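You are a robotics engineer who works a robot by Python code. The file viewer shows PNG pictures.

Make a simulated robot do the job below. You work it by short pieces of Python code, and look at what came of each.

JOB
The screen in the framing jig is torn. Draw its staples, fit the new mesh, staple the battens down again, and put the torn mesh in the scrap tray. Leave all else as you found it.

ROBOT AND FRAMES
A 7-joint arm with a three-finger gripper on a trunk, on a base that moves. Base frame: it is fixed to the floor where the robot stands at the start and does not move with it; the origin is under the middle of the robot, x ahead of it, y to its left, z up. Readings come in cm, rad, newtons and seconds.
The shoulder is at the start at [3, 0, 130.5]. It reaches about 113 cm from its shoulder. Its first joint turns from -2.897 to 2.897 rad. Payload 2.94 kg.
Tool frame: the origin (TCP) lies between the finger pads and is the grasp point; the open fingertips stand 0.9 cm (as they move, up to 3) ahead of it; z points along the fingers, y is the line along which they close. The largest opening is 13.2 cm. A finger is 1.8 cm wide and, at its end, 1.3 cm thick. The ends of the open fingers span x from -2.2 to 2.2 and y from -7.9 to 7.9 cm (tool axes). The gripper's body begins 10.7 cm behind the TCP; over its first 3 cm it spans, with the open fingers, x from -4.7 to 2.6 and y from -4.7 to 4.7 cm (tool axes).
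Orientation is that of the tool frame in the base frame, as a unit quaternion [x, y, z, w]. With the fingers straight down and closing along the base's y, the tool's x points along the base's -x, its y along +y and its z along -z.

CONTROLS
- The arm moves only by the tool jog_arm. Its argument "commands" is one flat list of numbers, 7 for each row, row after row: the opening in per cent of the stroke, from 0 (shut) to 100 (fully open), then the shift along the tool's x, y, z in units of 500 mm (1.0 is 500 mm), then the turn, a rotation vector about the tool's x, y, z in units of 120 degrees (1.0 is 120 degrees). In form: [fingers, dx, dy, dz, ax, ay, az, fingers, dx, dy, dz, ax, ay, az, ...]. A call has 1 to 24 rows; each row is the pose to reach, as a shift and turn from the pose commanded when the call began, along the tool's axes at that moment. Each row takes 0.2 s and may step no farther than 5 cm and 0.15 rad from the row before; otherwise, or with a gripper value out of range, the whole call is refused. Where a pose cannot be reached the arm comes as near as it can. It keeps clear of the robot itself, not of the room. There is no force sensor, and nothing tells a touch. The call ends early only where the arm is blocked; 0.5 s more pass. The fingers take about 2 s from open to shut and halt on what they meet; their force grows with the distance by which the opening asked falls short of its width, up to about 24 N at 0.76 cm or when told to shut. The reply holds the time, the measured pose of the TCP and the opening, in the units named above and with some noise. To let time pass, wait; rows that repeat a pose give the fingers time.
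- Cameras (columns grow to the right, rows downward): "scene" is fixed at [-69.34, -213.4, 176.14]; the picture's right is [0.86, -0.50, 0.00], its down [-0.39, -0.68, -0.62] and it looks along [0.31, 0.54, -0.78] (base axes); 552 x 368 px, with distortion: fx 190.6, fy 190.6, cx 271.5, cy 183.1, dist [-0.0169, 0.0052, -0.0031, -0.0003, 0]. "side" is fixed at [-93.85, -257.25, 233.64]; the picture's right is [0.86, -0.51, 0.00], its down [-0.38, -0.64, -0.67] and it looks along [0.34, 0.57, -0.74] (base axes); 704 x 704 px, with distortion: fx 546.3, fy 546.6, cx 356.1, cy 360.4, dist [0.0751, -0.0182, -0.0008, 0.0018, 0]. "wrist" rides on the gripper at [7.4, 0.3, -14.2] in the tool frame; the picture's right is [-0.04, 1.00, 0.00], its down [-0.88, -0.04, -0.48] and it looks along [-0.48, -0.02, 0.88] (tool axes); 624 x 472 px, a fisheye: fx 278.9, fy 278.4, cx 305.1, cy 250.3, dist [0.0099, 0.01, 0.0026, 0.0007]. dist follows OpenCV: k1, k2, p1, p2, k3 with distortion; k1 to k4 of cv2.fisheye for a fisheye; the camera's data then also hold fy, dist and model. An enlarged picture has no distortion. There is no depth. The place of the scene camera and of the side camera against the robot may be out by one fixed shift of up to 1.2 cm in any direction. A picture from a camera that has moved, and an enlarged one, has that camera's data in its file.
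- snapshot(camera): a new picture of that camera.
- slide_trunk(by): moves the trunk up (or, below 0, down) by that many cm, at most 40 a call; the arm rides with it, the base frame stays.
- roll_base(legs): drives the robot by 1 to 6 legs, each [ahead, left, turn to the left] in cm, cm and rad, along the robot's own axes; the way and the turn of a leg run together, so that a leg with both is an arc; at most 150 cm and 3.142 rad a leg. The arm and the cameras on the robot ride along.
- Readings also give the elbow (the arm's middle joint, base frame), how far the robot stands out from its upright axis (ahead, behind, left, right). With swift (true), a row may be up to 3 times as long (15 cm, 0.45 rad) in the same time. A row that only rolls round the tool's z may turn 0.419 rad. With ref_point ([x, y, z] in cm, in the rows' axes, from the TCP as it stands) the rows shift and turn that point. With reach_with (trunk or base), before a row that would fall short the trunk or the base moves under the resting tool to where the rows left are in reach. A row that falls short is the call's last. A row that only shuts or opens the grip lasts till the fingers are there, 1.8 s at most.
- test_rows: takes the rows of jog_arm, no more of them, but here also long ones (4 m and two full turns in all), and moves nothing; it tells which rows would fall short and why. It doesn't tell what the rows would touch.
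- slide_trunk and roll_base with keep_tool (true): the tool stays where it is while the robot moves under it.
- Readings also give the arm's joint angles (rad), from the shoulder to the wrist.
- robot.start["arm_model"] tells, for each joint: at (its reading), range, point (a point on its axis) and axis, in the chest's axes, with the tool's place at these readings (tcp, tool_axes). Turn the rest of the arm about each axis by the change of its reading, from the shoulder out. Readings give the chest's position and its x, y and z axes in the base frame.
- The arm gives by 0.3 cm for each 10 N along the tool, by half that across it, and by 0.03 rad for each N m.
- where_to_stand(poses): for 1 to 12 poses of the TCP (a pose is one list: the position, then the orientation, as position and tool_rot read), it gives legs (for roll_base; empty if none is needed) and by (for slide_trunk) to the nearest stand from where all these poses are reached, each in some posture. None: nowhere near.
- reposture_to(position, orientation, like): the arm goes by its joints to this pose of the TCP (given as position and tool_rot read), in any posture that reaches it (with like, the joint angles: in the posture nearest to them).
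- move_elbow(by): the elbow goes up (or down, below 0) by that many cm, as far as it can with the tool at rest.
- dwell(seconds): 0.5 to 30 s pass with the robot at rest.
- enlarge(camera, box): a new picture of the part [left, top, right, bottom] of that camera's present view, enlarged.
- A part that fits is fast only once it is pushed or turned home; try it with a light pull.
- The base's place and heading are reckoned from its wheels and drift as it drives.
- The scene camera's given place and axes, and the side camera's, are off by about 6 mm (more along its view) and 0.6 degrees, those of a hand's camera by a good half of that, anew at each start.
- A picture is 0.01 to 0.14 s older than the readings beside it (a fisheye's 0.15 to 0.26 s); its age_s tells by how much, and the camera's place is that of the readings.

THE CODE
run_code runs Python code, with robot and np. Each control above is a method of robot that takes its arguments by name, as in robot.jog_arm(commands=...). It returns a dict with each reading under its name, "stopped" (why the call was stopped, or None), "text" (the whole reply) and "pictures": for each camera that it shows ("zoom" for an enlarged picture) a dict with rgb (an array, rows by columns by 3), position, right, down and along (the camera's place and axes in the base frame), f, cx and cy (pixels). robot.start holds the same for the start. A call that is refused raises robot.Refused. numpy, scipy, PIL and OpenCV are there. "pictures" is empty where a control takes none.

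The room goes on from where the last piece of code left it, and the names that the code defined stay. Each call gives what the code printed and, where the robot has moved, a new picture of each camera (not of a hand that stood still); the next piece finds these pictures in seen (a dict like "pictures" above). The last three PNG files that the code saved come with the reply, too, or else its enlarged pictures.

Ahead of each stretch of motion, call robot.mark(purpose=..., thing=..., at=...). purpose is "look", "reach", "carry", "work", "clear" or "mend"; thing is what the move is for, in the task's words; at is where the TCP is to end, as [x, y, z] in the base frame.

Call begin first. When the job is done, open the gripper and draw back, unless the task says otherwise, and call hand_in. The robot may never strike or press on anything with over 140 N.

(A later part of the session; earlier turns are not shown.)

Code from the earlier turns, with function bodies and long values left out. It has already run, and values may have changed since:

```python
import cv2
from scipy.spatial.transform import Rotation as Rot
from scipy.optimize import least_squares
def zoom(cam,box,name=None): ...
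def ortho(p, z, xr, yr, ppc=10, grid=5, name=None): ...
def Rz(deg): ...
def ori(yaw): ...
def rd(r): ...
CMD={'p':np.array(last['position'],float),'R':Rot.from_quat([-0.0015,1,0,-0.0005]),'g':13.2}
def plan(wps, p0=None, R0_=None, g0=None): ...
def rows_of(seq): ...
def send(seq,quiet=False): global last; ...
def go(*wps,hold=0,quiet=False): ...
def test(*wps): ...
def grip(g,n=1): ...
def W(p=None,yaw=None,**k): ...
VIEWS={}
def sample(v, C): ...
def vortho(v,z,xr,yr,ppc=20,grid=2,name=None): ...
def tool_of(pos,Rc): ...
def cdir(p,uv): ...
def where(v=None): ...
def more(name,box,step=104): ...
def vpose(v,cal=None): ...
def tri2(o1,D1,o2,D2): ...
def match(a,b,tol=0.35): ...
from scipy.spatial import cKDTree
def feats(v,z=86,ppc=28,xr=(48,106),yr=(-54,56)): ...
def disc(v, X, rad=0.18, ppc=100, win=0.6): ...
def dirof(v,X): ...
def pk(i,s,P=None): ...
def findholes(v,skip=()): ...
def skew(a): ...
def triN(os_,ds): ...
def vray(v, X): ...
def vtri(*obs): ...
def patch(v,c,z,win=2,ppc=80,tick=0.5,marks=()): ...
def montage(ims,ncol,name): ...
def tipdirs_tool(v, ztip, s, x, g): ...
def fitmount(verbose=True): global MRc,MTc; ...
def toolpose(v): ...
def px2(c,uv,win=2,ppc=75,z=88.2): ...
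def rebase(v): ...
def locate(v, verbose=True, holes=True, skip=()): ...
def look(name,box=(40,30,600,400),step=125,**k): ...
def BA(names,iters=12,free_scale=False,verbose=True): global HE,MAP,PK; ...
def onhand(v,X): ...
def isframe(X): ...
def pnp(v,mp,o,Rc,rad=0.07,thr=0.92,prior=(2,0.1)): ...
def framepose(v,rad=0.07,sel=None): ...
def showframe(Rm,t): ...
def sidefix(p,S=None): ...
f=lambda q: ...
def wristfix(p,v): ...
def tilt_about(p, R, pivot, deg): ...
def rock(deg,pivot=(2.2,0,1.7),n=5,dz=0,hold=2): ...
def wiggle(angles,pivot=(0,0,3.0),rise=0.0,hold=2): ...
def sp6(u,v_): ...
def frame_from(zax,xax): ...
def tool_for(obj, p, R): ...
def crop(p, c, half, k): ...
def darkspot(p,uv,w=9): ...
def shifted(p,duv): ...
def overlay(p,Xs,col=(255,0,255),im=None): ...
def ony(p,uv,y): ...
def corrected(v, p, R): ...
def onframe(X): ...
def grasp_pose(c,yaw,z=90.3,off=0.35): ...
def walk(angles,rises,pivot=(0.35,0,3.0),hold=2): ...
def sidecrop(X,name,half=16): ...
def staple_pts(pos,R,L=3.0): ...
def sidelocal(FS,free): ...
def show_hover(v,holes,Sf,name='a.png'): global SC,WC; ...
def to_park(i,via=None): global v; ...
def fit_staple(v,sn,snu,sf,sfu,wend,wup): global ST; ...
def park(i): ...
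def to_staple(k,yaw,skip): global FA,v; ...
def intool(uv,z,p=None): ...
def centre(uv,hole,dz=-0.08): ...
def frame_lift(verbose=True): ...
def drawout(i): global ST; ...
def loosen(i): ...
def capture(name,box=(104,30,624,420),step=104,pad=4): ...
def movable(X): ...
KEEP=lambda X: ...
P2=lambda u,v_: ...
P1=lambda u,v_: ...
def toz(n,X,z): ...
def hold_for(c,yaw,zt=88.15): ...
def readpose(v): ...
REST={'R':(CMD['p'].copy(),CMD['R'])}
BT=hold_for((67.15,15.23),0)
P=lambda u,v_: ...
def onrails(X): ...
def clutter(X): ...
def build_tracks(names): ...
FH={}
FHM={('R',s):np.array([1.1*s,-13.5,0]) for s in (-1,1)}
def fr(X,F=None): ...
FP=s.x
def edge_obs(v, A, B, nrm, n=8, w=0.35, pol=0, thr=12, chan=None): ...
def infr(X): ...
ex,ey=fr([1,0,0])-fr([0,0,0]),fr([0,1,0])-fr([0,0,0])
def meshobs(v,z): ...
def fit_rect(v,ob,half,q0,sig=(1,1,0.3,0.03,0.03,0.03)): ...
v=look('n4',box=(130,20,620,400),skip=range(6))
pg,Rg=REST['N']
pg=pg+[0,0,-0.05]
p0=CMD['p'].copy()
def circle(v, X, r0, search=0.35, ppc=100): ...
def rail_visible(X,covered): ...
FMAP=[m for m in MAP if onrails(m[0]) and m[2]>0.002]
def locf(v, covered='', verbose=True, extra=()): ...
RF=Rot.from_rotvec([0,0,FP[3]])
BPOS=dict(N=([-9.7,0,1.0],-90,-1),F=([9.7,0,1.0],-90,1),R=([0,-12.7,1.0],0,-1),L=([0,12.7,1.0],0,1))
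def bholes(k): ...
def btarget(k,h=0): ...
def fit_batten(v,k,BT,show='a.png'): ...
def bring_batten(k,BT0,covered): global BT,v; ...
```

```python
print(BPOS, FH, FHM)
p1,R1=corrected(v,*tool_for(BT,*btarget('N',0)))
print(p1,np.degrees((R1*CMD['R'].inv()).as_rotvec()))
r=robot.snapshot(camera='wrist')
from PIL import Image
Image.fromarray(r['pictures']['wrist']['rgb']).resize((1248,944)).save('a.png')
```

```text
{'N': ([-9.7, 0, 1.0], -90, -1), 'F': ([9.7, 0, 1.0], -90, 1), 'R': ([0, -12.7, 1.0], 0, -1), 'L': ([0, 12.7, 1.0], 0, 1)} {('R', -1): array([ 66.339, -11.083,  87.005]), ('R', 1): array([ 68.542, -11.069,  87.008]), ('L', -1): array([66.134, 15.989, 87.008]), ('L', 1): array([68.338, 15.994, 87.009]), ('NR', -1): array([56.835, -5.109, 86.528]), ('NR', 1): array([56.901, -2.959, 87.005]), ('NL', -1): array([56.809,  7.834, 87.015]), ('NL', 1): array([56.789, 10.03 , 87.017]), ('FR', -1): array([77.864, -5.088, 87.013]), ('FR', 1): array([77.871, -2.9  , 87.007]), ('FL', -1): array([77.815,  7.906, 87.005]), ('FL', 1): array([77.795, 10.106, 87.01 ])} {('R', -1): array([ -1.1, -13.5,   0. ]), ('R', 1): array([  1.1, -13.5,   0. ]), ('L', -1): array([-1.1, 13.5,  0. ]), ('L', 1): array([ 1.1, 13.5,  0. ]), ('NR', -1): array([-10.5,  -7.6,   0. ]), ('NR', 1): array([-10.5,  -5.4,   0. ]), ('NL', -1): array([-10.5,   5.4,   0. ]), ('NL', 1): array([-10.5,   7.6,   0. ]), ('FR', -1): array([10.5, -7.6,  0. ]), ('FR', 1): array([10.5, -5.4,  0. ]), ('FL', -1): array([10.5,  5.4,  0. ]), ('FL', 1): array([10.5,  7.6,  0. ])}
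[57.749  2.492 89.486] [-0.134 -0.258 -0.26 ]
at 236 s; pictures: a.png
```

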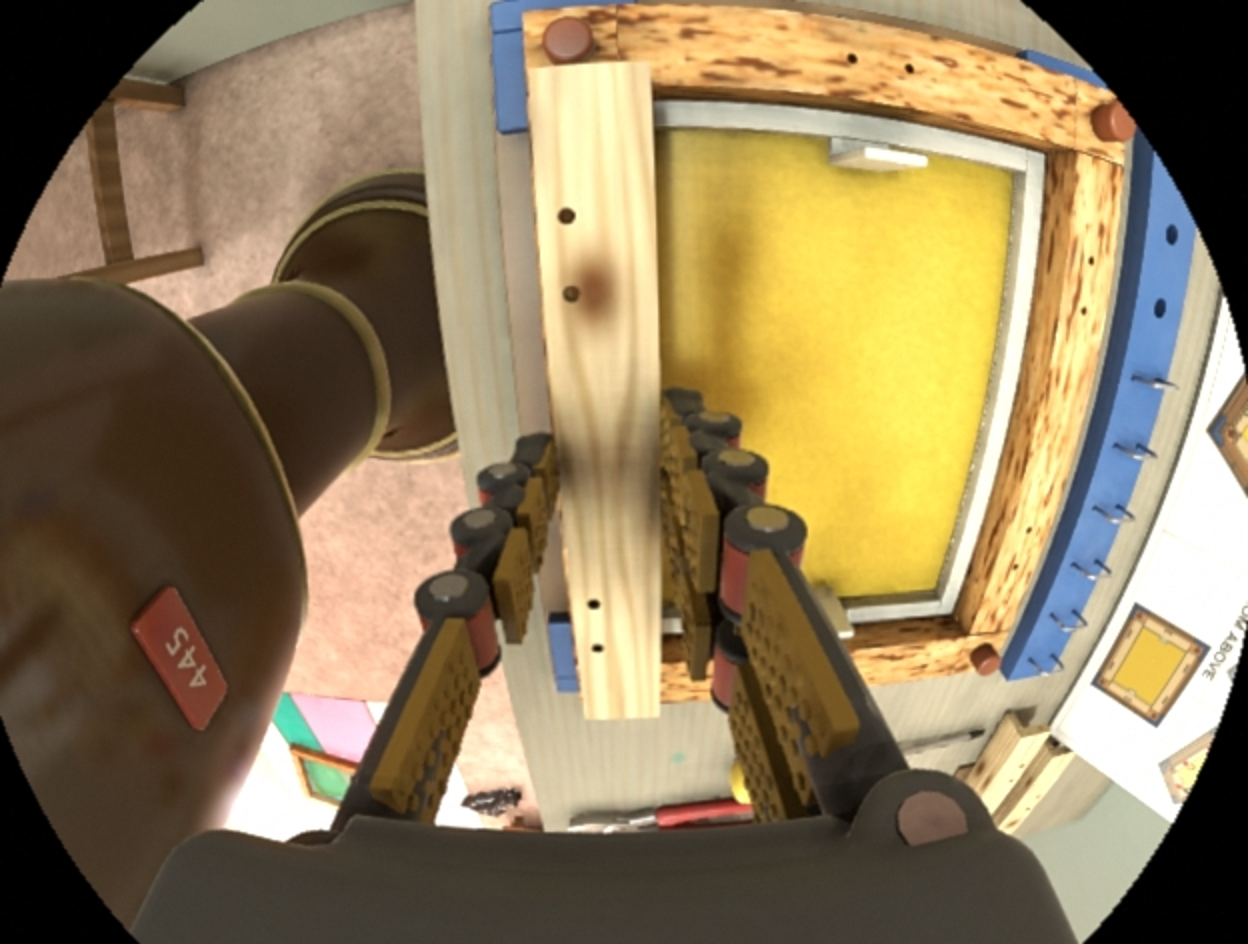

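```python
robot.mark(purpose='carry',thing='near long batten, onto the frame',at=[float(x) for x in p1])
go(dict(p=p1+[0,0,2.0],R=R1,v=0.55),W(p1-[0,0,0.03],v=0.6),hold=3)
v=look('sN',box=(20,10,620,400),skip=range(6)); locf(v,'N')
BT1=fit_batten(v,'N',BT)
sidecrop(fr([-9.7,0,1]),'b.png',45)
```

```text
t 238.3 rows 9 meas [57.62  2.64 89.35] err [-0.129  0.148 -0.106] rot err [-0.    -0.001  0.008] g 3.19
sN 20 tiles 34.2 s
loc: n 106 inl 78 holes 2 med 0.00051 TCP [57.599  2.323 89.418] cmd err [-0.15  -0.17  -0.038] rot err [0.002 0.    0.006] vs reading [ 0.02  -0.095 -0.002]
frame loc: n 364 inl 305 holes 6 TCP [57.604  2.342 89.42 ] cmd err [-0.145 -0.15  -0.037] [0.001 0.    0.005] vs static [ 0.011  0.031 -0.005]
holes 4 edges 14 res [0.1 0.2 0.1 0.  0.2 0.6 0.3 1.  0.4 0.3 0.2 0.1 0.1 0.1 0.2 0.1 0.1 0.  0.2 0.1 0.  0.  0.  0.1 0.5 0.1 1.2 0.7]
in hand [-0.015 -0.011  1.461] [ 0.085  0.249 -0.1  ]
off target [-0.041 -0.084 -0.05 ] [ 0.193 -0.15   0.149]
at 238 s; pictures: scene, wrist, side, a.png, b.png
```

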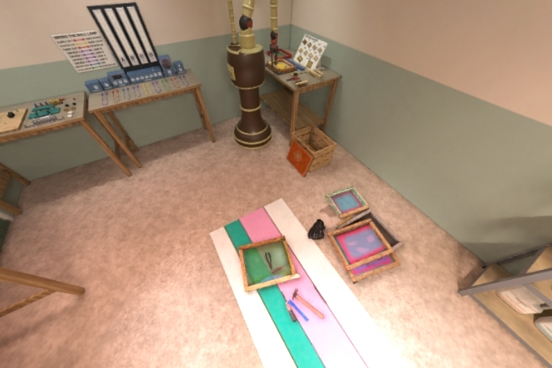

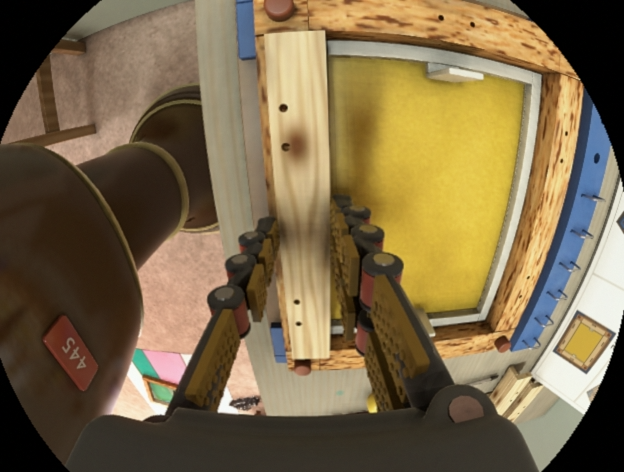

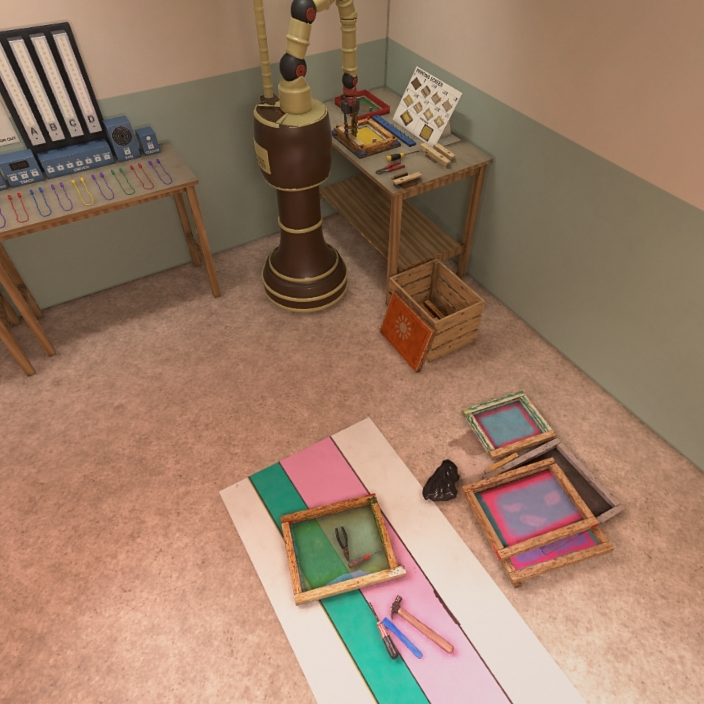

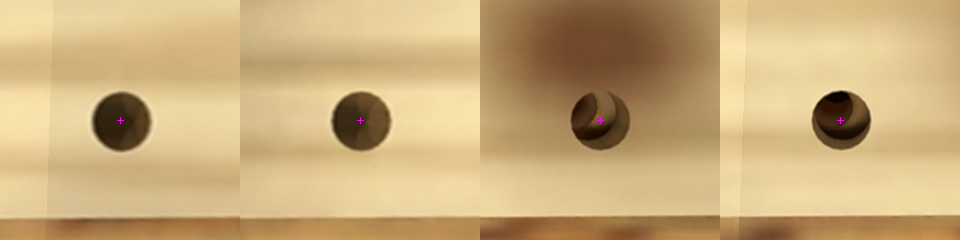

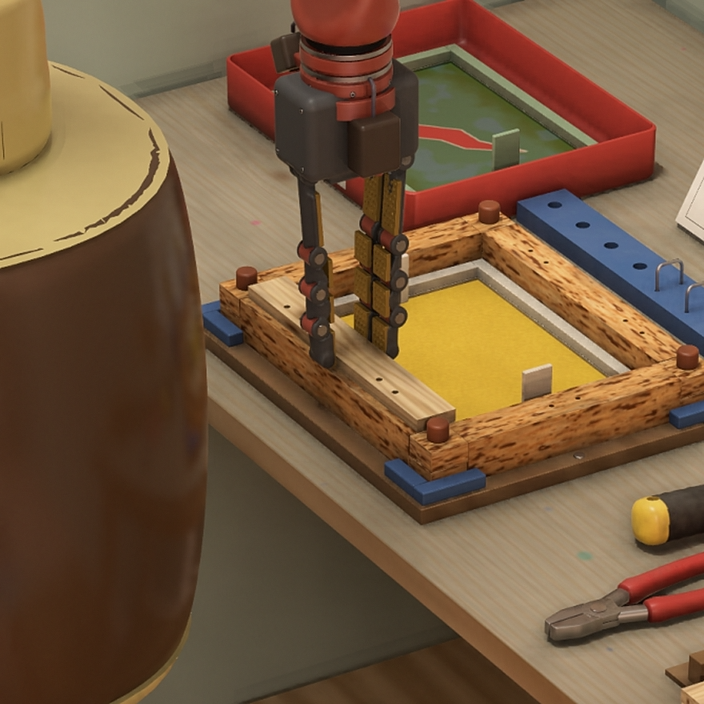

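```python
pn=CMD['p']+[0.03,0.085,0.02]; Rn=Rot.from_rotvec([0,0,np.radians(-0.12)])*CMD['R']
send([(pn,Rn,0)]*1)
robot.mark(purpose='clear',thing='near long batten',at=[float(x) for x in pn+[0,0,2.2]])
grip(4.5,1)
pF,RFr=REST['F']
robot.mark(purpose='reach',thing='far long batten',at=[float(x) for x in pF])
go(W(pn+[0,0,2.2],v=1.4),W(pn+[0.6,-0.6,4.4],v=3,r=2),dict(p=[pF[0],pF[1]+0.4,93.6],R=RFr,g=4.4,v=4.5,r=2.2),dict(p=pF+[0,0,2.2],v=2),dict(p=pF,v=1.2),hold=2)
zoom('wrist',[205,100,405,340],'a.png'); sidecrop(pF-[0,0,1.5],'b.png',30)
```

```text
t 239.1 rows 1 meas [57.7   2.81 89.39] err [-0.079  0.233 -0.086] rot err [ 0.001  0.003 -0.   ] g 3.19
t 240.0 rows 1 meas [57.65  2.81 89.37] err [-0.129  0.233 -0.106] rot err [ 0.001  0.003 -0.   ] g 4.53
t 244.8 rows 20 meas [ 89.37 -34.05  87.44] err [-0.1   0.2  -0.18] rot err [-0.001  0.001  0.001] g 4.41
at 245 s; pictures: scene, wrist, side, a.png, b.png
```

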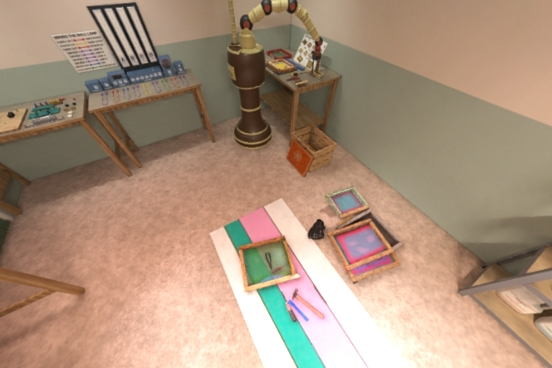

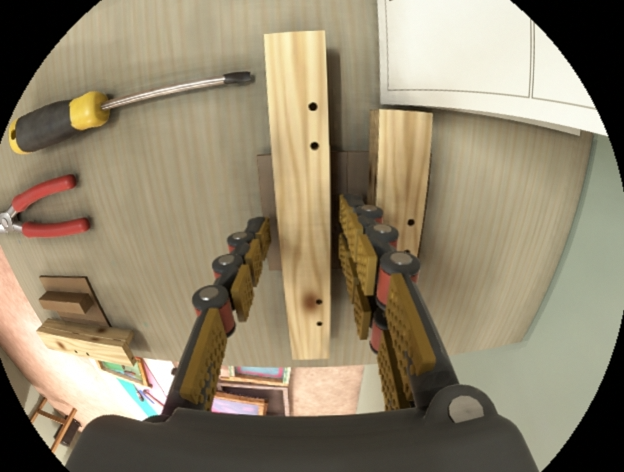

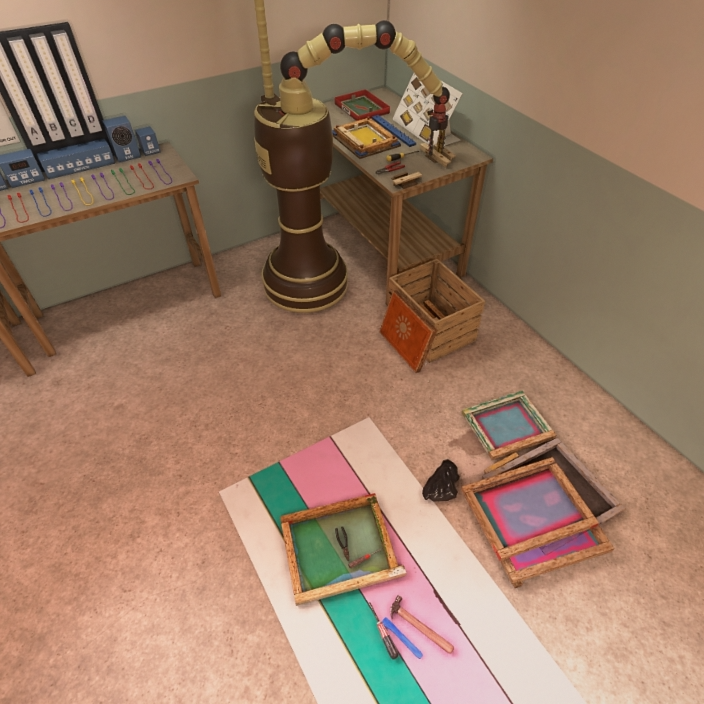

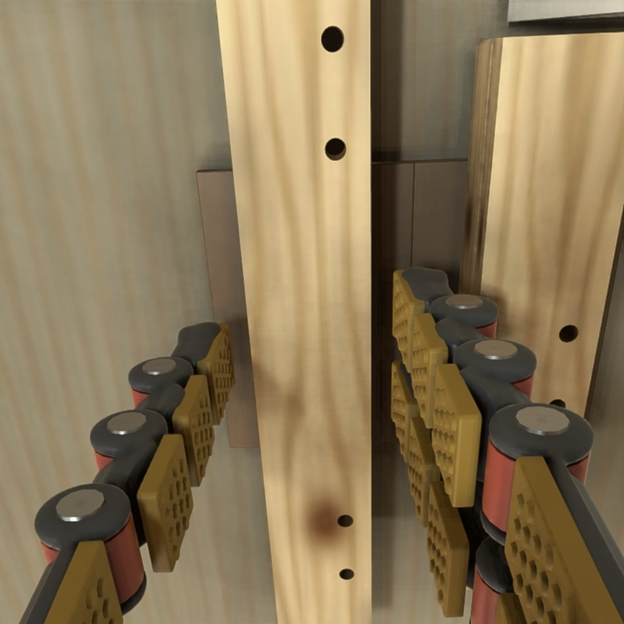

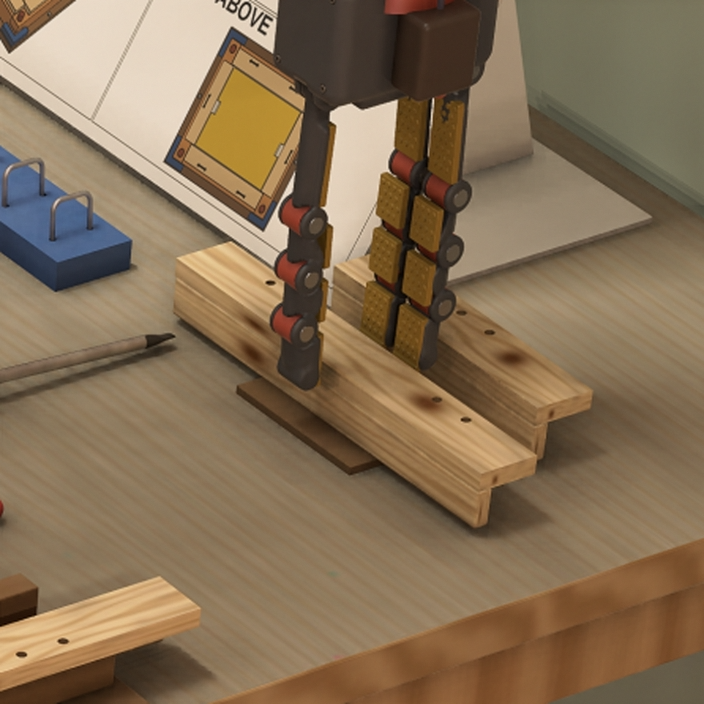

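```python
bring_batten('F',(np.array([0.03,0,1.45]),Rot.identity()),'N')
sidecrop(fr([0,0,1]),'b.png',45)
```

```text
t 245.7 rows 1 meas [ 89.42 -34.06  87.43] err [-0.05  0.19 -0.19] rot err [-0.     0.003  0.001] g 3.22
t 250.2 rows 19 meas [76.93  2.84 91.94] err [-0.14   0.333 -0.079] rot err [-0.     0.003 -0.001] g 3.22
rF 20 tiles 37.8 s
loc: n 175 inl 148 holes 4 med 0.00045 TCP [76.992  2.655 92.068] cmd err [-0.077  0.148  0.048] rot err [0.002 0.003 0.   ] vs reading [-0.012  0.223  0.088]
frame loc: n 201 inl 179 holes 2 TCP [77.     2.616 92.074] cmd err [-0.07   0.109  0.054] [ 0.004  0.002 -0.001] vs static [ 0.007 -0.076  0.025]
holes 4 edges 12 res [0.  0.2 0.  0.3 0.4 0.1 0.5 0.2 0.6 0.6 0.3 0.2 0.1 0.1 0.1 0.  0.1 0.  0.  0.1 0.2 0.1 0.3 0.  1.  0.4]
in hand [-0.181 -0.009  1.487] [ 0.067  0.185 -0.022]
off target [-0.052 -0.076  2.577] [ 0.423  0.211 -0.041]
at 250 s; pictures: scene, wrist, side, a.png, b.png
```

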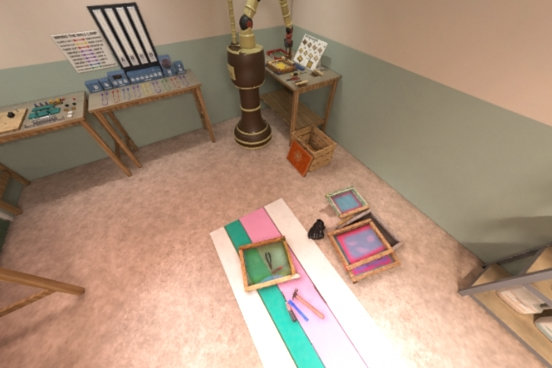

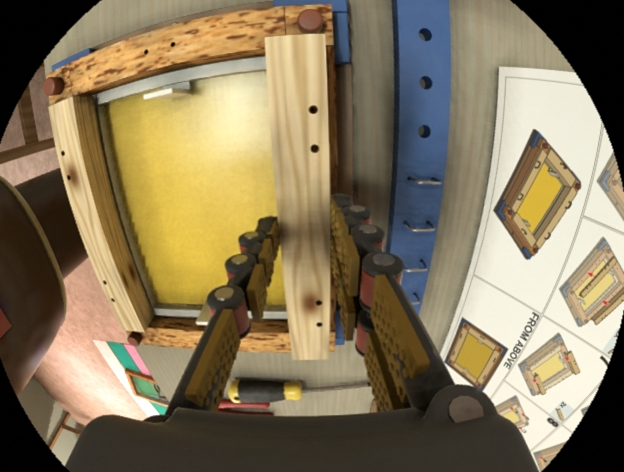

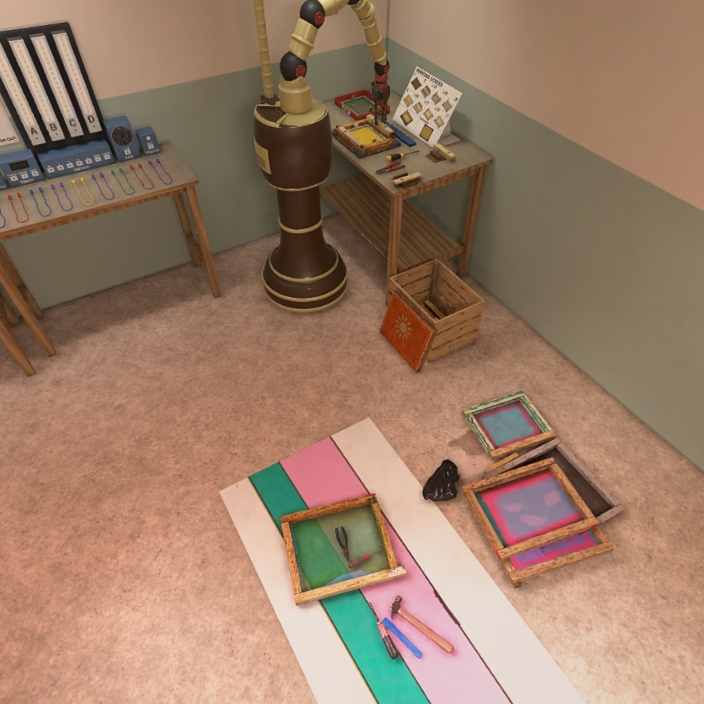

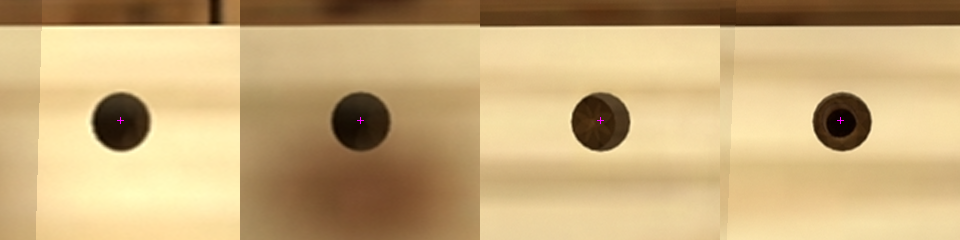

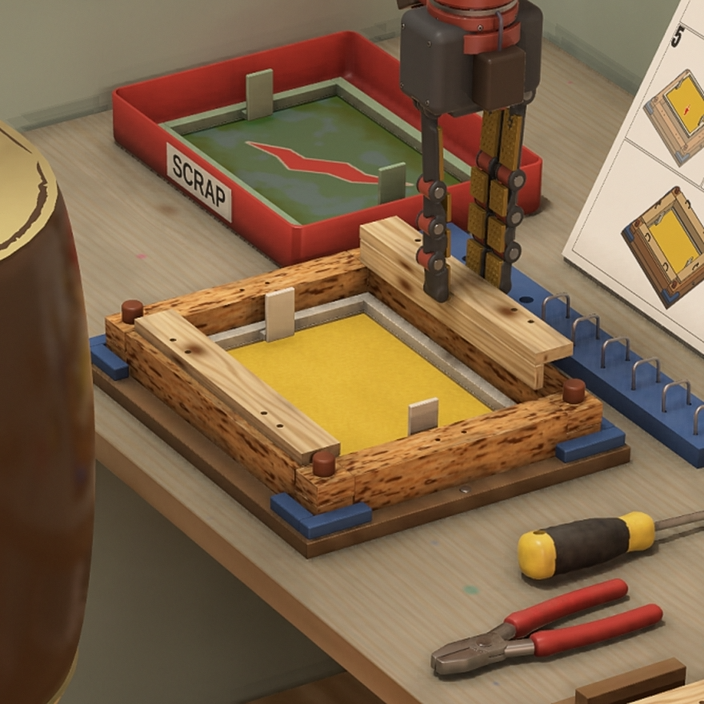

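```python
p1,R1=corrected(v,*tool_for(BT,*btarget('F',0)))
print(p1-CMD['p'],np.degrees((R1*CMD['R'].inv()).as_rotvec()))
robot.mark(purpose='carry',thing='far long batten, onto the frame',at=[float(x) for x in p1])
go(dict(p=p1+[0,0,2.0],R=R1,v=0.55),W(p1-[0,0,0.03],v=0.6),hold=3)
v=look('sF',box=(20,10,620,400),skip=range(6)); locf(v,'NF')
BT1=fit_batten(v,'F',BT)
sidecrop(fr([0,0,1]),'b.png',45)
```

```text
[ 0.046  0.087 -2.578] [-0.422 -0.211  0.041]
t 252.1 rows 9 meas [77.12  2.92 90.11] err [0.004 0.325 0.699] rot err [ 0.002  0.004 -0.003] g 3.22
sF 20 tiles 35.9 s
loc: n 183 inl 146 holes 4 med 0.00044 TCP [77.124  2.574 90.137] cmd err [ 0.008 -0.021  0.726] rot err [ 0.005  0.002 -0.002] vs reading [-0.104 -0.069 -0.072]
frame loc: n 210 inl 187 holes 2 TCP [77.129  2.539 90.163] cmd err [ 0.013 -0.056  0.752] [ 0.007  0.002 -0.003] vs static [ 0.01  -0.072  0.045]
holes 2 edges 11 res [0.4 0.3 0.5 0.9 0.9 0.5 0.8 0.9 1.1 0.6 0.1 0.8 0.  0.1 0.  1.  0.  2.1 0.1 0.5 0.8]
in hand [-0.172 -0.04   1.64 ] [ 0.069 -1.035  0.121]
off target [ 0.052 -0.151  0.514] [-1.038 -0.059 -0.248]
at 252 s; pictures: scene, wrist, side, a.png, b.png
```

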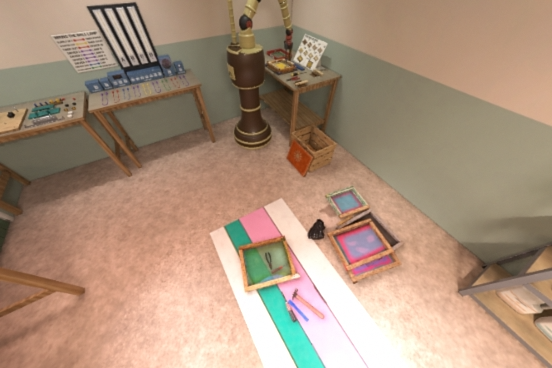

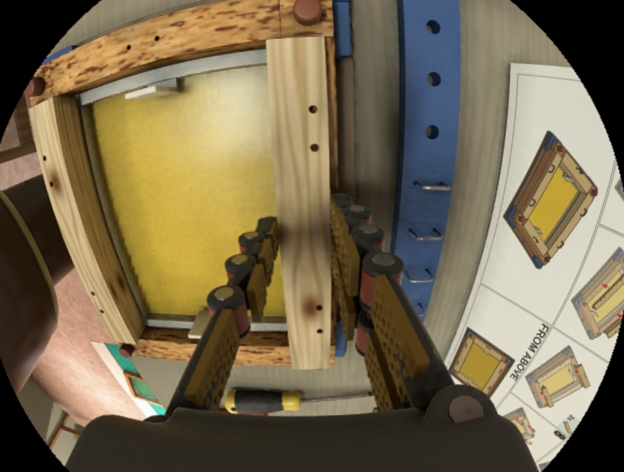

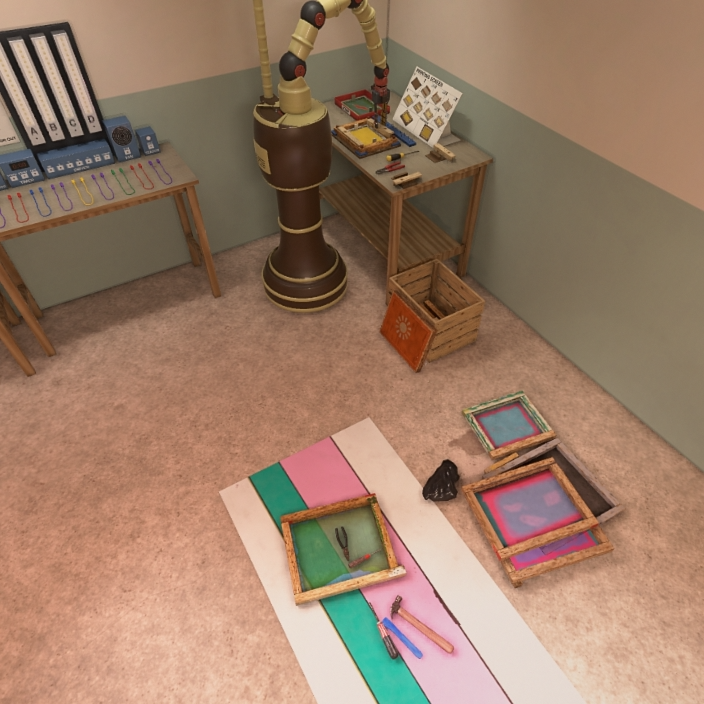

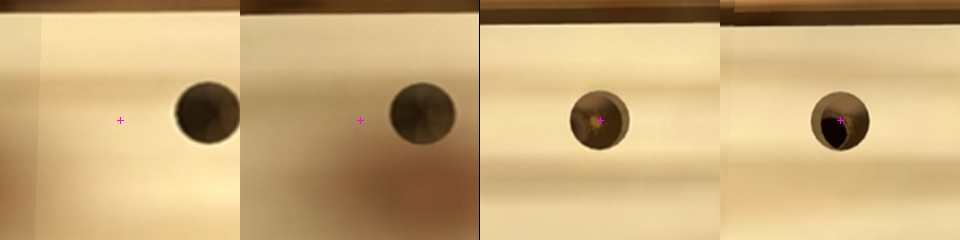

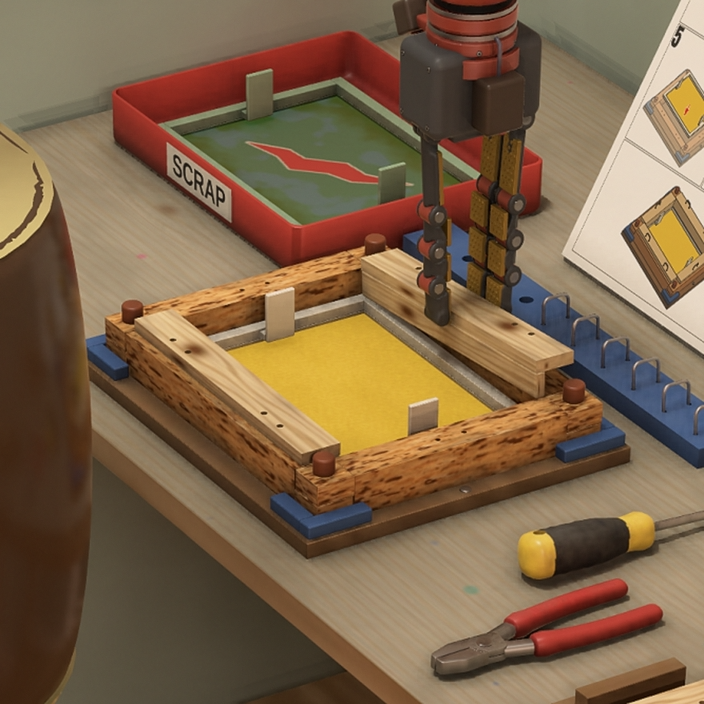

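```python
sidecrop(fr([9,-11.5,0.5]),'a.png',10); sidecrop(fr([9,11,0.5]),'b.png',10)
zoom('wrist',[250,290,370,400],'c.png')
```

```text
at 252 s; pictures: a.png, b.png, c.png
```

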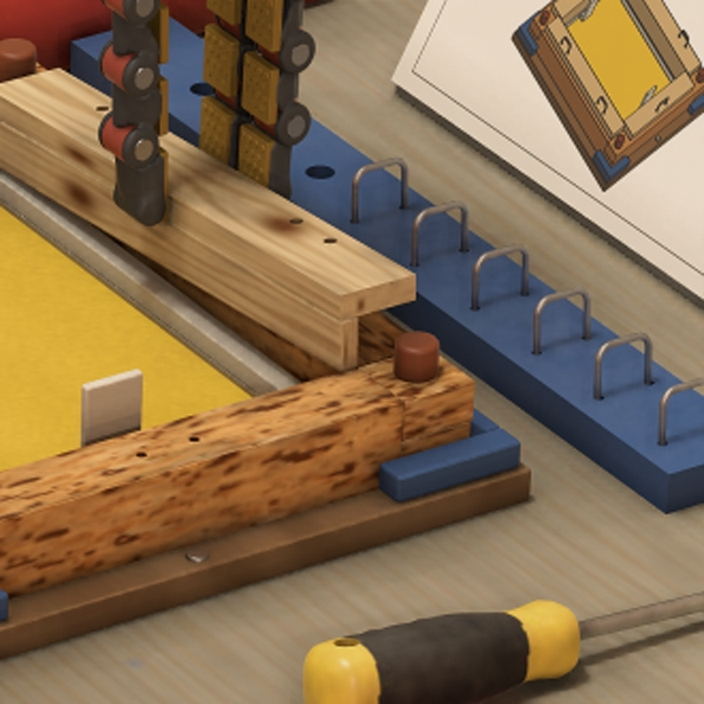

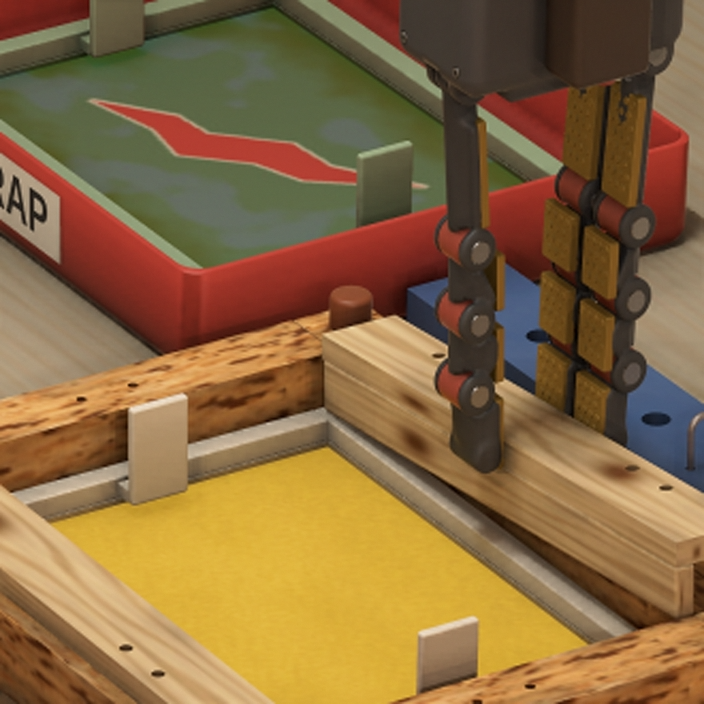

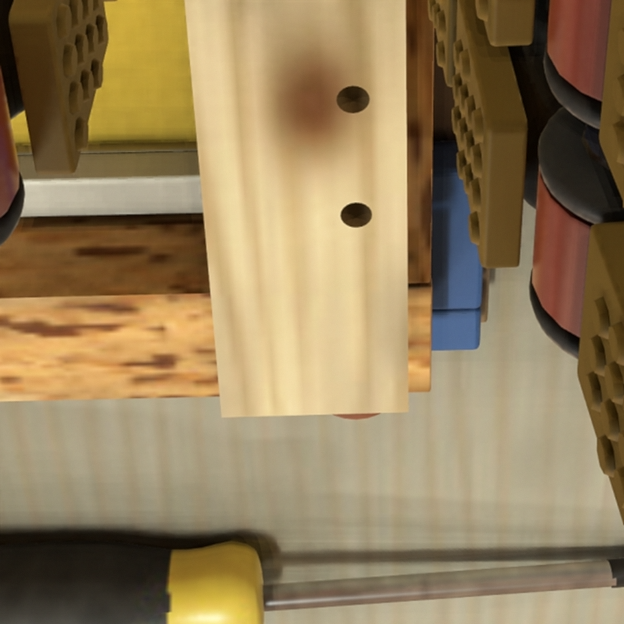

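```python
def fit_batten2(v,k,BT,show='a.png',sr=0.05,sz=0.15):
    a,b=toolpose(v); o=vpose(v)[0]; c0=a+b.apply(BT[0]); Rb=b*BT[1]; HB=bholes(k); hob=[]
    for h in HB:
        d=circle(v,c0+Rb.apply(h),0.25)
        if d is not None: hob.append((h,d[0]))
    hl=11.85 if k in 'NF' else 7.84; eob=[]
    for ax,sg,A,B in ((1,-1,[3.5,-1.6,0],[hl-0.6,-1.6,0]),(1,1,[3.5 if k in 'NF' else -0.5,1.6,0],[hl-0.6,1.6,0]),(0,1,[hl,-1.1,0],[hl,1.1,0]),(0,-1,[-hl,-1.1,0],[-hl,1.1,0])):
        if k in 'RL' and ax==1: A[0]=-0.5
        if k in 'RL' and (ax,sg)==(0,-1): continue
        E=edge_obs(v,c0+Rb.apply(A),c0+Rb.apply(B),Rb.apply(np.eye(3)[ax]*sg),w=0.3,pol=-1,chan=2,n=6 if ax else 3,thr=6); eob+=[(ax,sg*(hl if ax==0 else 1.58),q) for q in E]
    def f(q):
        R=Rb*Rot.from_rotvec(q[3:6]); c=c0+Rb.apply(q[:3]); oo=R.inv().apply(o-c); r=[]
        def hit(X): d=R.inv().apply(X-o); return oo+d*(-oo[2]/d[2])
        for h,X in hob: r+=list((hit(X)-h)[:2]/0.008)
        for ax,val,X in eob: r.append((hit(X)[ax]-val-np.sign(val)*(q[6] if ax==0 else q[7]))/0.02)
        return np.r_[r,q[2]/sz,q[3]/0.01,q[4]/sr,q[5]/0.02,q[6]/0.1,q[7]/0.02]
    s=least_squares(f,np.zeros(8),loss='soft_l1'); q=s.x
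    BT=(BT[0]+BT[1].apply(q[:3]),BT[1]*Rot.from_rotvec(q[3:6])); c=a+b.apply(BT[0]); R=b*BT[1]
    print('holes',len(hob),'edges',len(eob),'res',np.abs(s.fun).round(1),'half length',hl+q[6]); print('in hand',BT[0],np.degrees(BT[1].as_rotvec()))
    pt,Rt=btarget(k); print('off target',RF.inv().apply(c-pt),np.degrees((R*Rt.inv()).as_rotvec()))
    if show: montage([patch(v,c+R.apply(h),(c+R.apply(h))[2],win=1,ppc=120,marks=[c+R.apply(h)]) for h in HB],4,show)
    return BT
B2=fit_batten2(v,'F',(np.array([-0.2,-0.02,1.3]),Rot.from_rotvec(np.radians([0,-4.5,0]))))
B2=fit_batten2(v,'F',B2)
a,b=toolpose(v); c=a+b.apply(B2[0]); R=b*B2[1]
for X in ([-11.85,-1.6,3],[-11.85,-1.0,3],[11.85,-1.6,3],[11.85,-1.0,1],[11.85,1.6,1]): print(X,infr(c+R.apply(X)))
```

```text
holes 4 edges 14 res [0.3 0.3 0.3 0.4 0.3 0.6 0.2 0.8 0.3 0.1 0.2 0.  0.  0.1 0.1 0.5 0.1 0.1 0.2 0.2 0.1 0.2 0.1 0.4 0.1 0.1 0.5 0.9] half length 11.899522786357188
in hand [-0.152 -0.016  1.294] [ 0.249 -4.289 -0.093]
off target [ 0.076 -0.131  0.86 ] [-4.292  0.108 -0.037]
holes 4 edges 13 res [0.2 0.3 0.3 0.2 0.4 0.8 0.3 0.  0.2 0.  0.4 0.2 0.3 0.4 0.5 0.1 0.1 0.1 0.1 0.  0.2 0.  0.1 0.  0.  0.5 0.8] half length 11.899114275014776
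in hand [-0.155 -0.017  1.291] [ 0.325 -4.266 -0.12 ]
off target [ 0.075 -0.134  0.863] [-4.27   0.183 -0.011]
[-11.85, -1.6, 3] [  8.164 -12.174  -0.241]
[-11.85, -1.0, 3] [  8.764 -12.174  -0.243]
[11.85, -1.6, 3] [ 8.165 11.461 -2.005]
[11.85, -1.0, 1] [ 8.772 11.609 -0.013]
[11.85, 1.6, 1] [11.372 11.608 -0.022]
at 252 s; pictures: a.png
```

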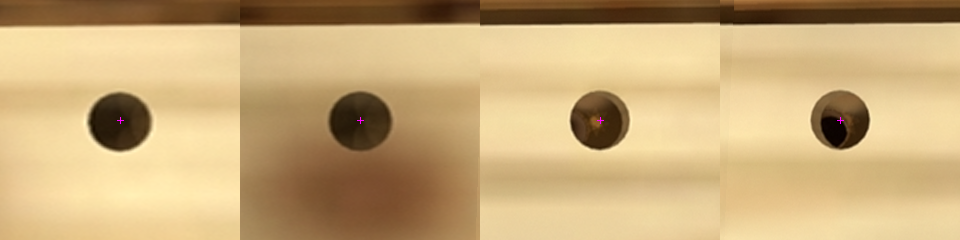

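```python
p0=CMD['p'].copy()
robot.mark(purpose='mend',thing='far long batten, caught on the right rail',at=[float(x) for x in p0+[-0.06,0.3,0.5]])
send([(p0+[0,0.02,0.4],CMD['R'],0),(p0+[-0.03,0.15,0.62],CMD['R'],0),(p0+[-0.06,0.3,0.62],CMD['R'],0),(p0+[-0.06,0.3,0.45],CMD['R'],0)]+[(p0+[-0.06,0.3,0.45],CMD['R'],0)]*2)
v=look('sF2',box=(20,10,620,400),skip=range(6)); locf(v,'NF')
B3=fit_batten2(v,'F',B2); B3=fit_batten2(v,'F',B3)
sidecrop(fr([9,-11.5,0.5]),'b.png',10)
```

```text
t 253.4 rows 6 meas [77.11  3.13 89.76] err [ 0.054  0.235 -0.101] rot err [ 0.007  0.001 -0.002] g 3.22
sF2 20 tiles 34.7 s
loc: n 183 inl 147 holes 4 med 0.00048 TCP [77.12   2.865 89.862] cmd err [ 0.064 -0.03   0.001] rot err [ 0.01  -0.001 -0.001] vs reading [0.027 0.051 0.101]
frame loc: n 197 inl 172 holes 2 TCP [77.124  2.815 89.882] cmd err [ 0.069 -0.08   0.021] [ 0.012 -0.001 -0.003] vs static [ 0.026 -0.086  0.038]
holes 4 edges 14 res [1.2 0.6 1.2 0.5 0.3 0.8 0.1 0.6 0.3 0.1 0.  0.1 0.  0.1 0.1 0.2 0.1 0.1 0.1 0.1 0.2 0.2 0.  0.1 0.4 0.1 0.5 0.8] half length 11.898452604271037
in hand [-0.164 -0.014  1.289] [ 0.294 -3.15  -0.053]
off target [0.079 0.14  0.583] [-2.872  0.003 -0.078]
holes 4 edges 13 res [0.4 0.3 0.4 0.2 0.  1.  0.1 0.4 0.2 0.1 0.1 0.1 0.2 0.2 0.3 0.  0.1 0.1 0.1 0.2 0.1 0.  0.1 0.  0.  0.5 0.8] half length 11.896535223898468
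in hand [-0.159 -0.014  1.291] [ 0.252 -3.187 -0.075]
off target [0.079 0.144 0.581] [-2.908 -0.039 -0.056]
at 253 s; pictures: scene, wrist, side, a.png, b.png
```

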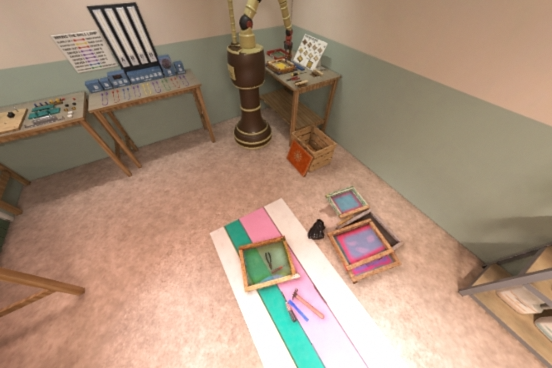

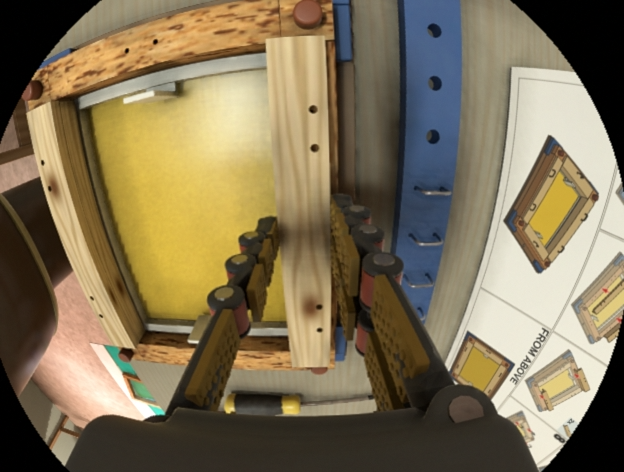

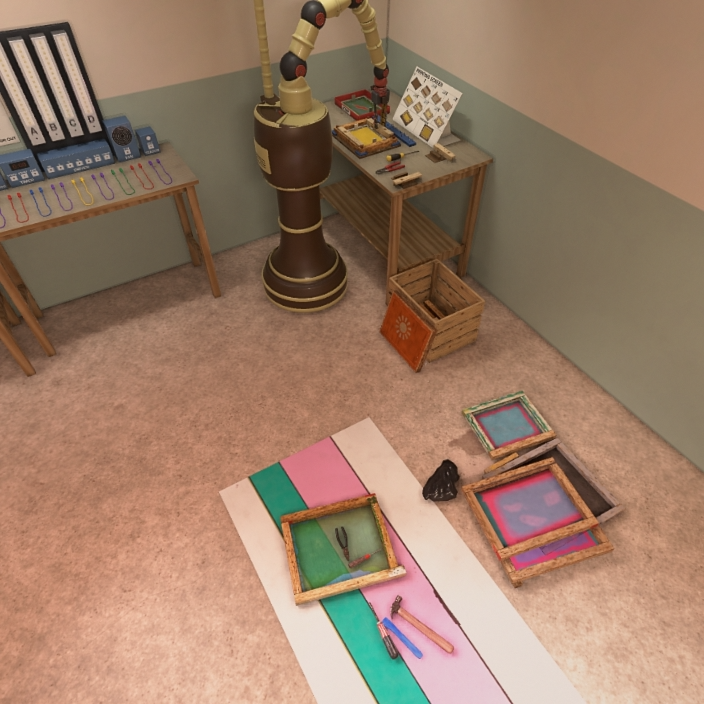

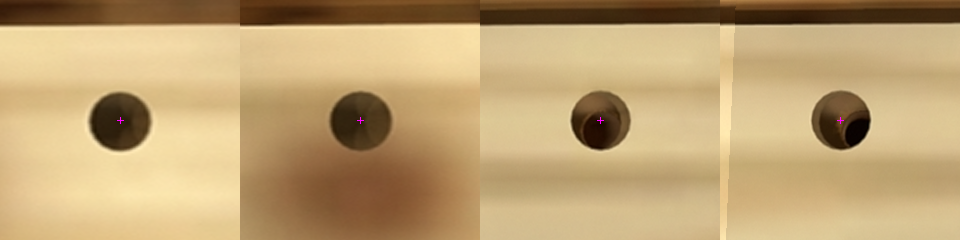

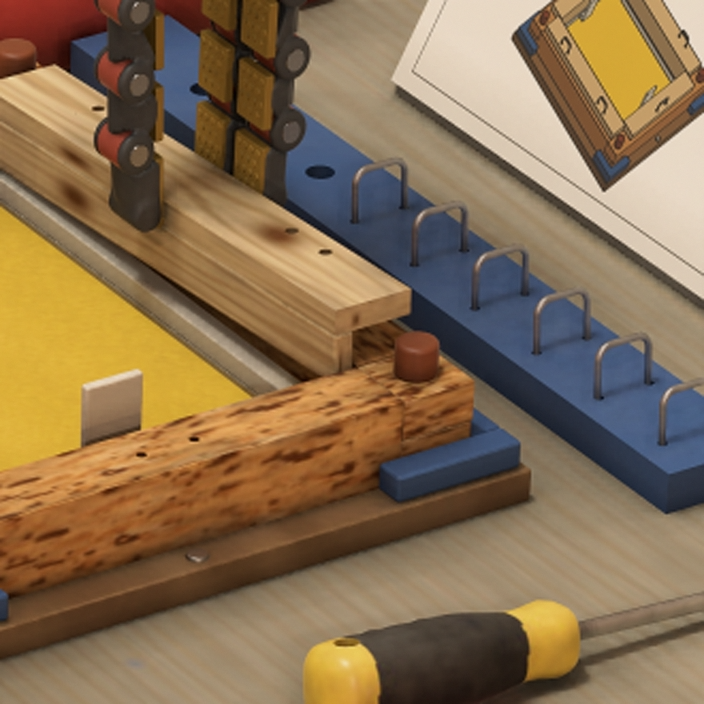

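```python
p0=CMD['p'].copy(); d=np.array([-0.07,-0.15,-0.65])
robot.mark(purpose='carry',thing='far long batten, onto the frame',at=[float(x) for x in p0+d])
send([(p0+d*[0.5,0.3,0.5],CMD['R'],0)]+[(p0+d,CMD['R'],0)]*3)
v=look('sF3',box=(20,10,620,400),skip=range(6)); locf(v,'NF')
B4=fit_batten2(v,'F',(B3[0],Rot.identity())); B4=fit_batten2(v,'F',B4)
sidecrop(fr([0,0,1]),'b.png',40)
```

```text
t 254.4 rows 4 meas [77.    3.06 89.15] err [ 0.014  0.315 -0.061] rot err [ 0.005 -0.002 -0.001] g 3.22
sF3 20 tiles 34.2 s
loc: n 177 inl 145 holes 4 med 0.00046 TCP [76.969  2.751 89.228] cmd err [-0.016  0.006  0.017] rot err [ 0.009 -0.003 -0.003] vs reading [-0.125 -0.    -0.089]
frame loc: n 226 inl 199 holes 2 TCP [76.974  2.697 89.263] cmd err [-0.012 -0.048  0.052] [ 0.012 -0.003 -0.005] vs static [ 0.018 -0.096  0.056]
holes 4 edges 14 res [1.1 0.6 0.7 0.5 0.2 1.  0.3 1.  0.2 0.  0.  0.  0.2 0.  0.  0.1 0.2 0.1 0.1 0.1 0.2 0.3 0.1 0.4 0.  0.1 0.5 0.9] half length 11.903378008539663
in hand [-0.195 -0.015  1.303] [ 0.214 -0.123  0.103]
off target [-0.071 -0.01  -0.05 ] [ 0.125 -0.172 -0.368]
holes 4 edges 15 res [1.2 0.7 0.7 0.6 0.4 1.2 0.7 0.7 0.1 0.1 0.1 0.1 0.1 0.  0.  0.1 0.1 0.2 0.2 0.1 0.1 0.1 0.4 0.  0.3 0.  0.  0.5 0.9] half length 11.897081857896868
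in hand [-0.191 -0.015  1.295] [ 0.384 -0.118  0.102]
off target [-0.072 -0.006 -0.042] [ 0.129 -0.003 -0.367]
at 254 s; pictures: scene, wrist, side, a.png, b.png
```

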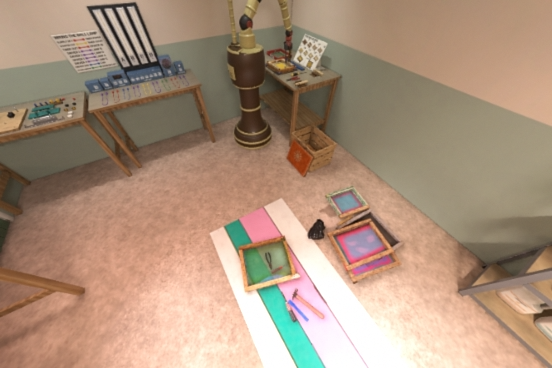

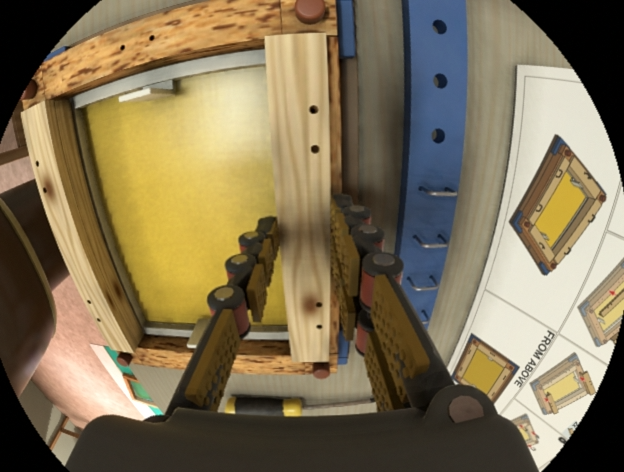

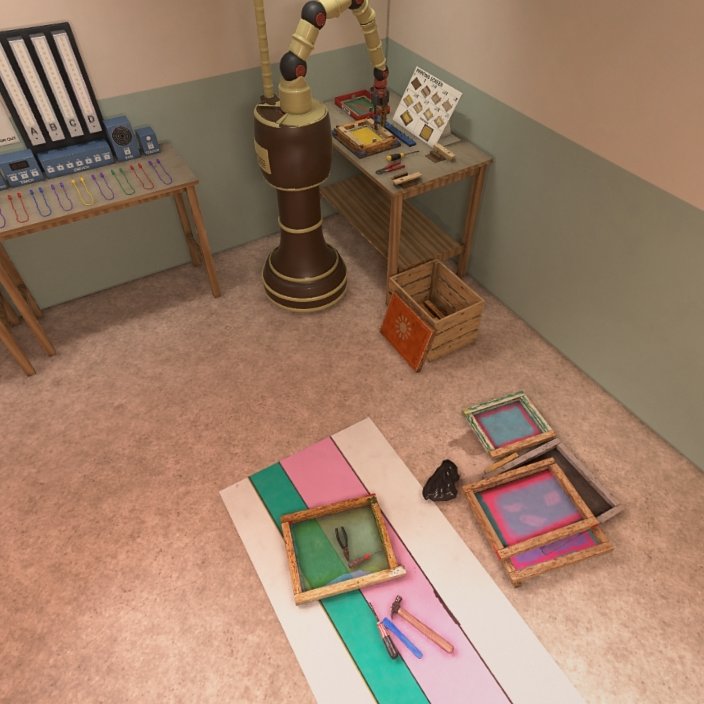

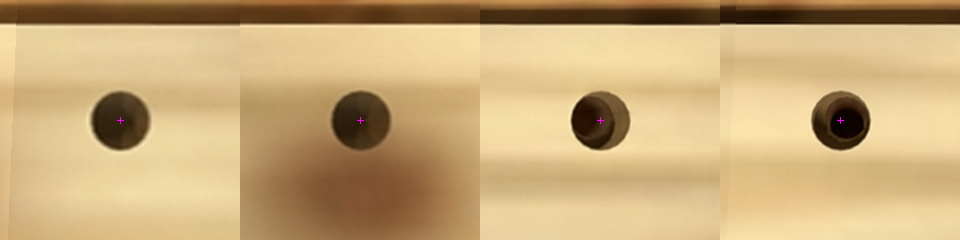

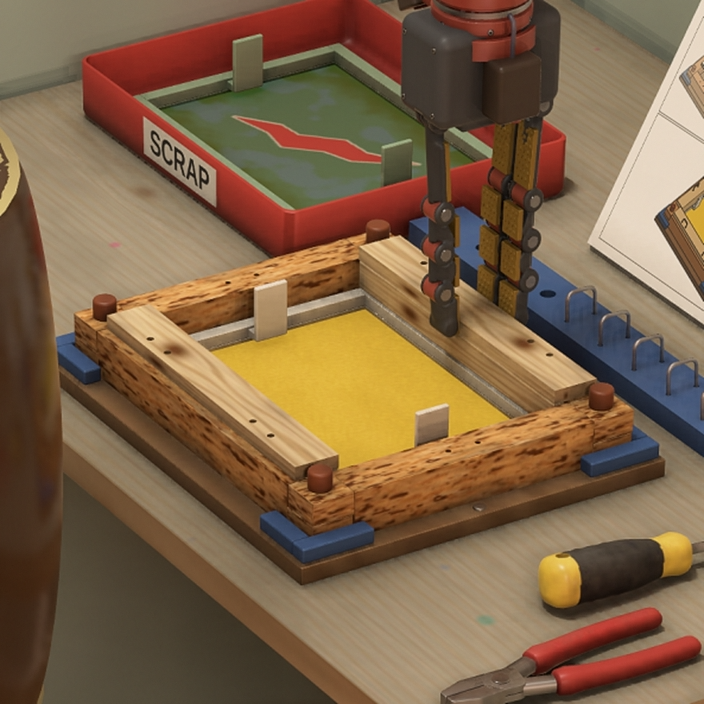

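```python
pn=CMD['p']+[0.07,0,0.05]; Rn=Rot.from_rotvec([0,0,np.radians(0.35)])*CMD['R']
send([(pn,Rn,0)]*3)
v=look('sF4',box=(20,10,620,400),skip=range(6)); locf(v,'NF')
B4=fit_batten2(v,'F',B4)
```

```text
t 255.0 rows 3 meas [77.02  3.02 89.15] err [-0.036  0.275 -0.111] rot err [ 0.003 -0.001  0.003] g 3.22
sF4 20 tiles 38.4 s
loc: n 173 inl 135 holes 4 med 0.00044 TCP [76.989  2.685 89.209] cmd err [-0.067 -0.06  -0.053] rot err [ 0.009 -0.004  0.003] vs reading [-0.061 -0.096  0.102]
frame loc: n 209 inl 180 holes 2 TCP [76.995  2.629 89.262] cmd err [-0.06  -0.116  0.001] [ 0.012 -0.003  0.001] vs static [ 0.031 -0.101  0.076]
holes 4 edges 14 res [1.4 0.7 1.  0.6 0.1 1.5 0.3 1.  0.2 0.1 0.1 0.  0.1 0.  0.1 0.1 0.2 0.2 0.1 0.  0.  0.4 0.1 0.2 0.  0.  0.4 0.8] half length 11.890248366010995
in hand [-0.189 -0.012  1.284] [ 0.502 -0.078  0.09 ]
off target [-0.045 -0.071 -0.032] [0.19  0.096 0.351]
at 255 s; pictures: scene, wrist, side, a.png
```

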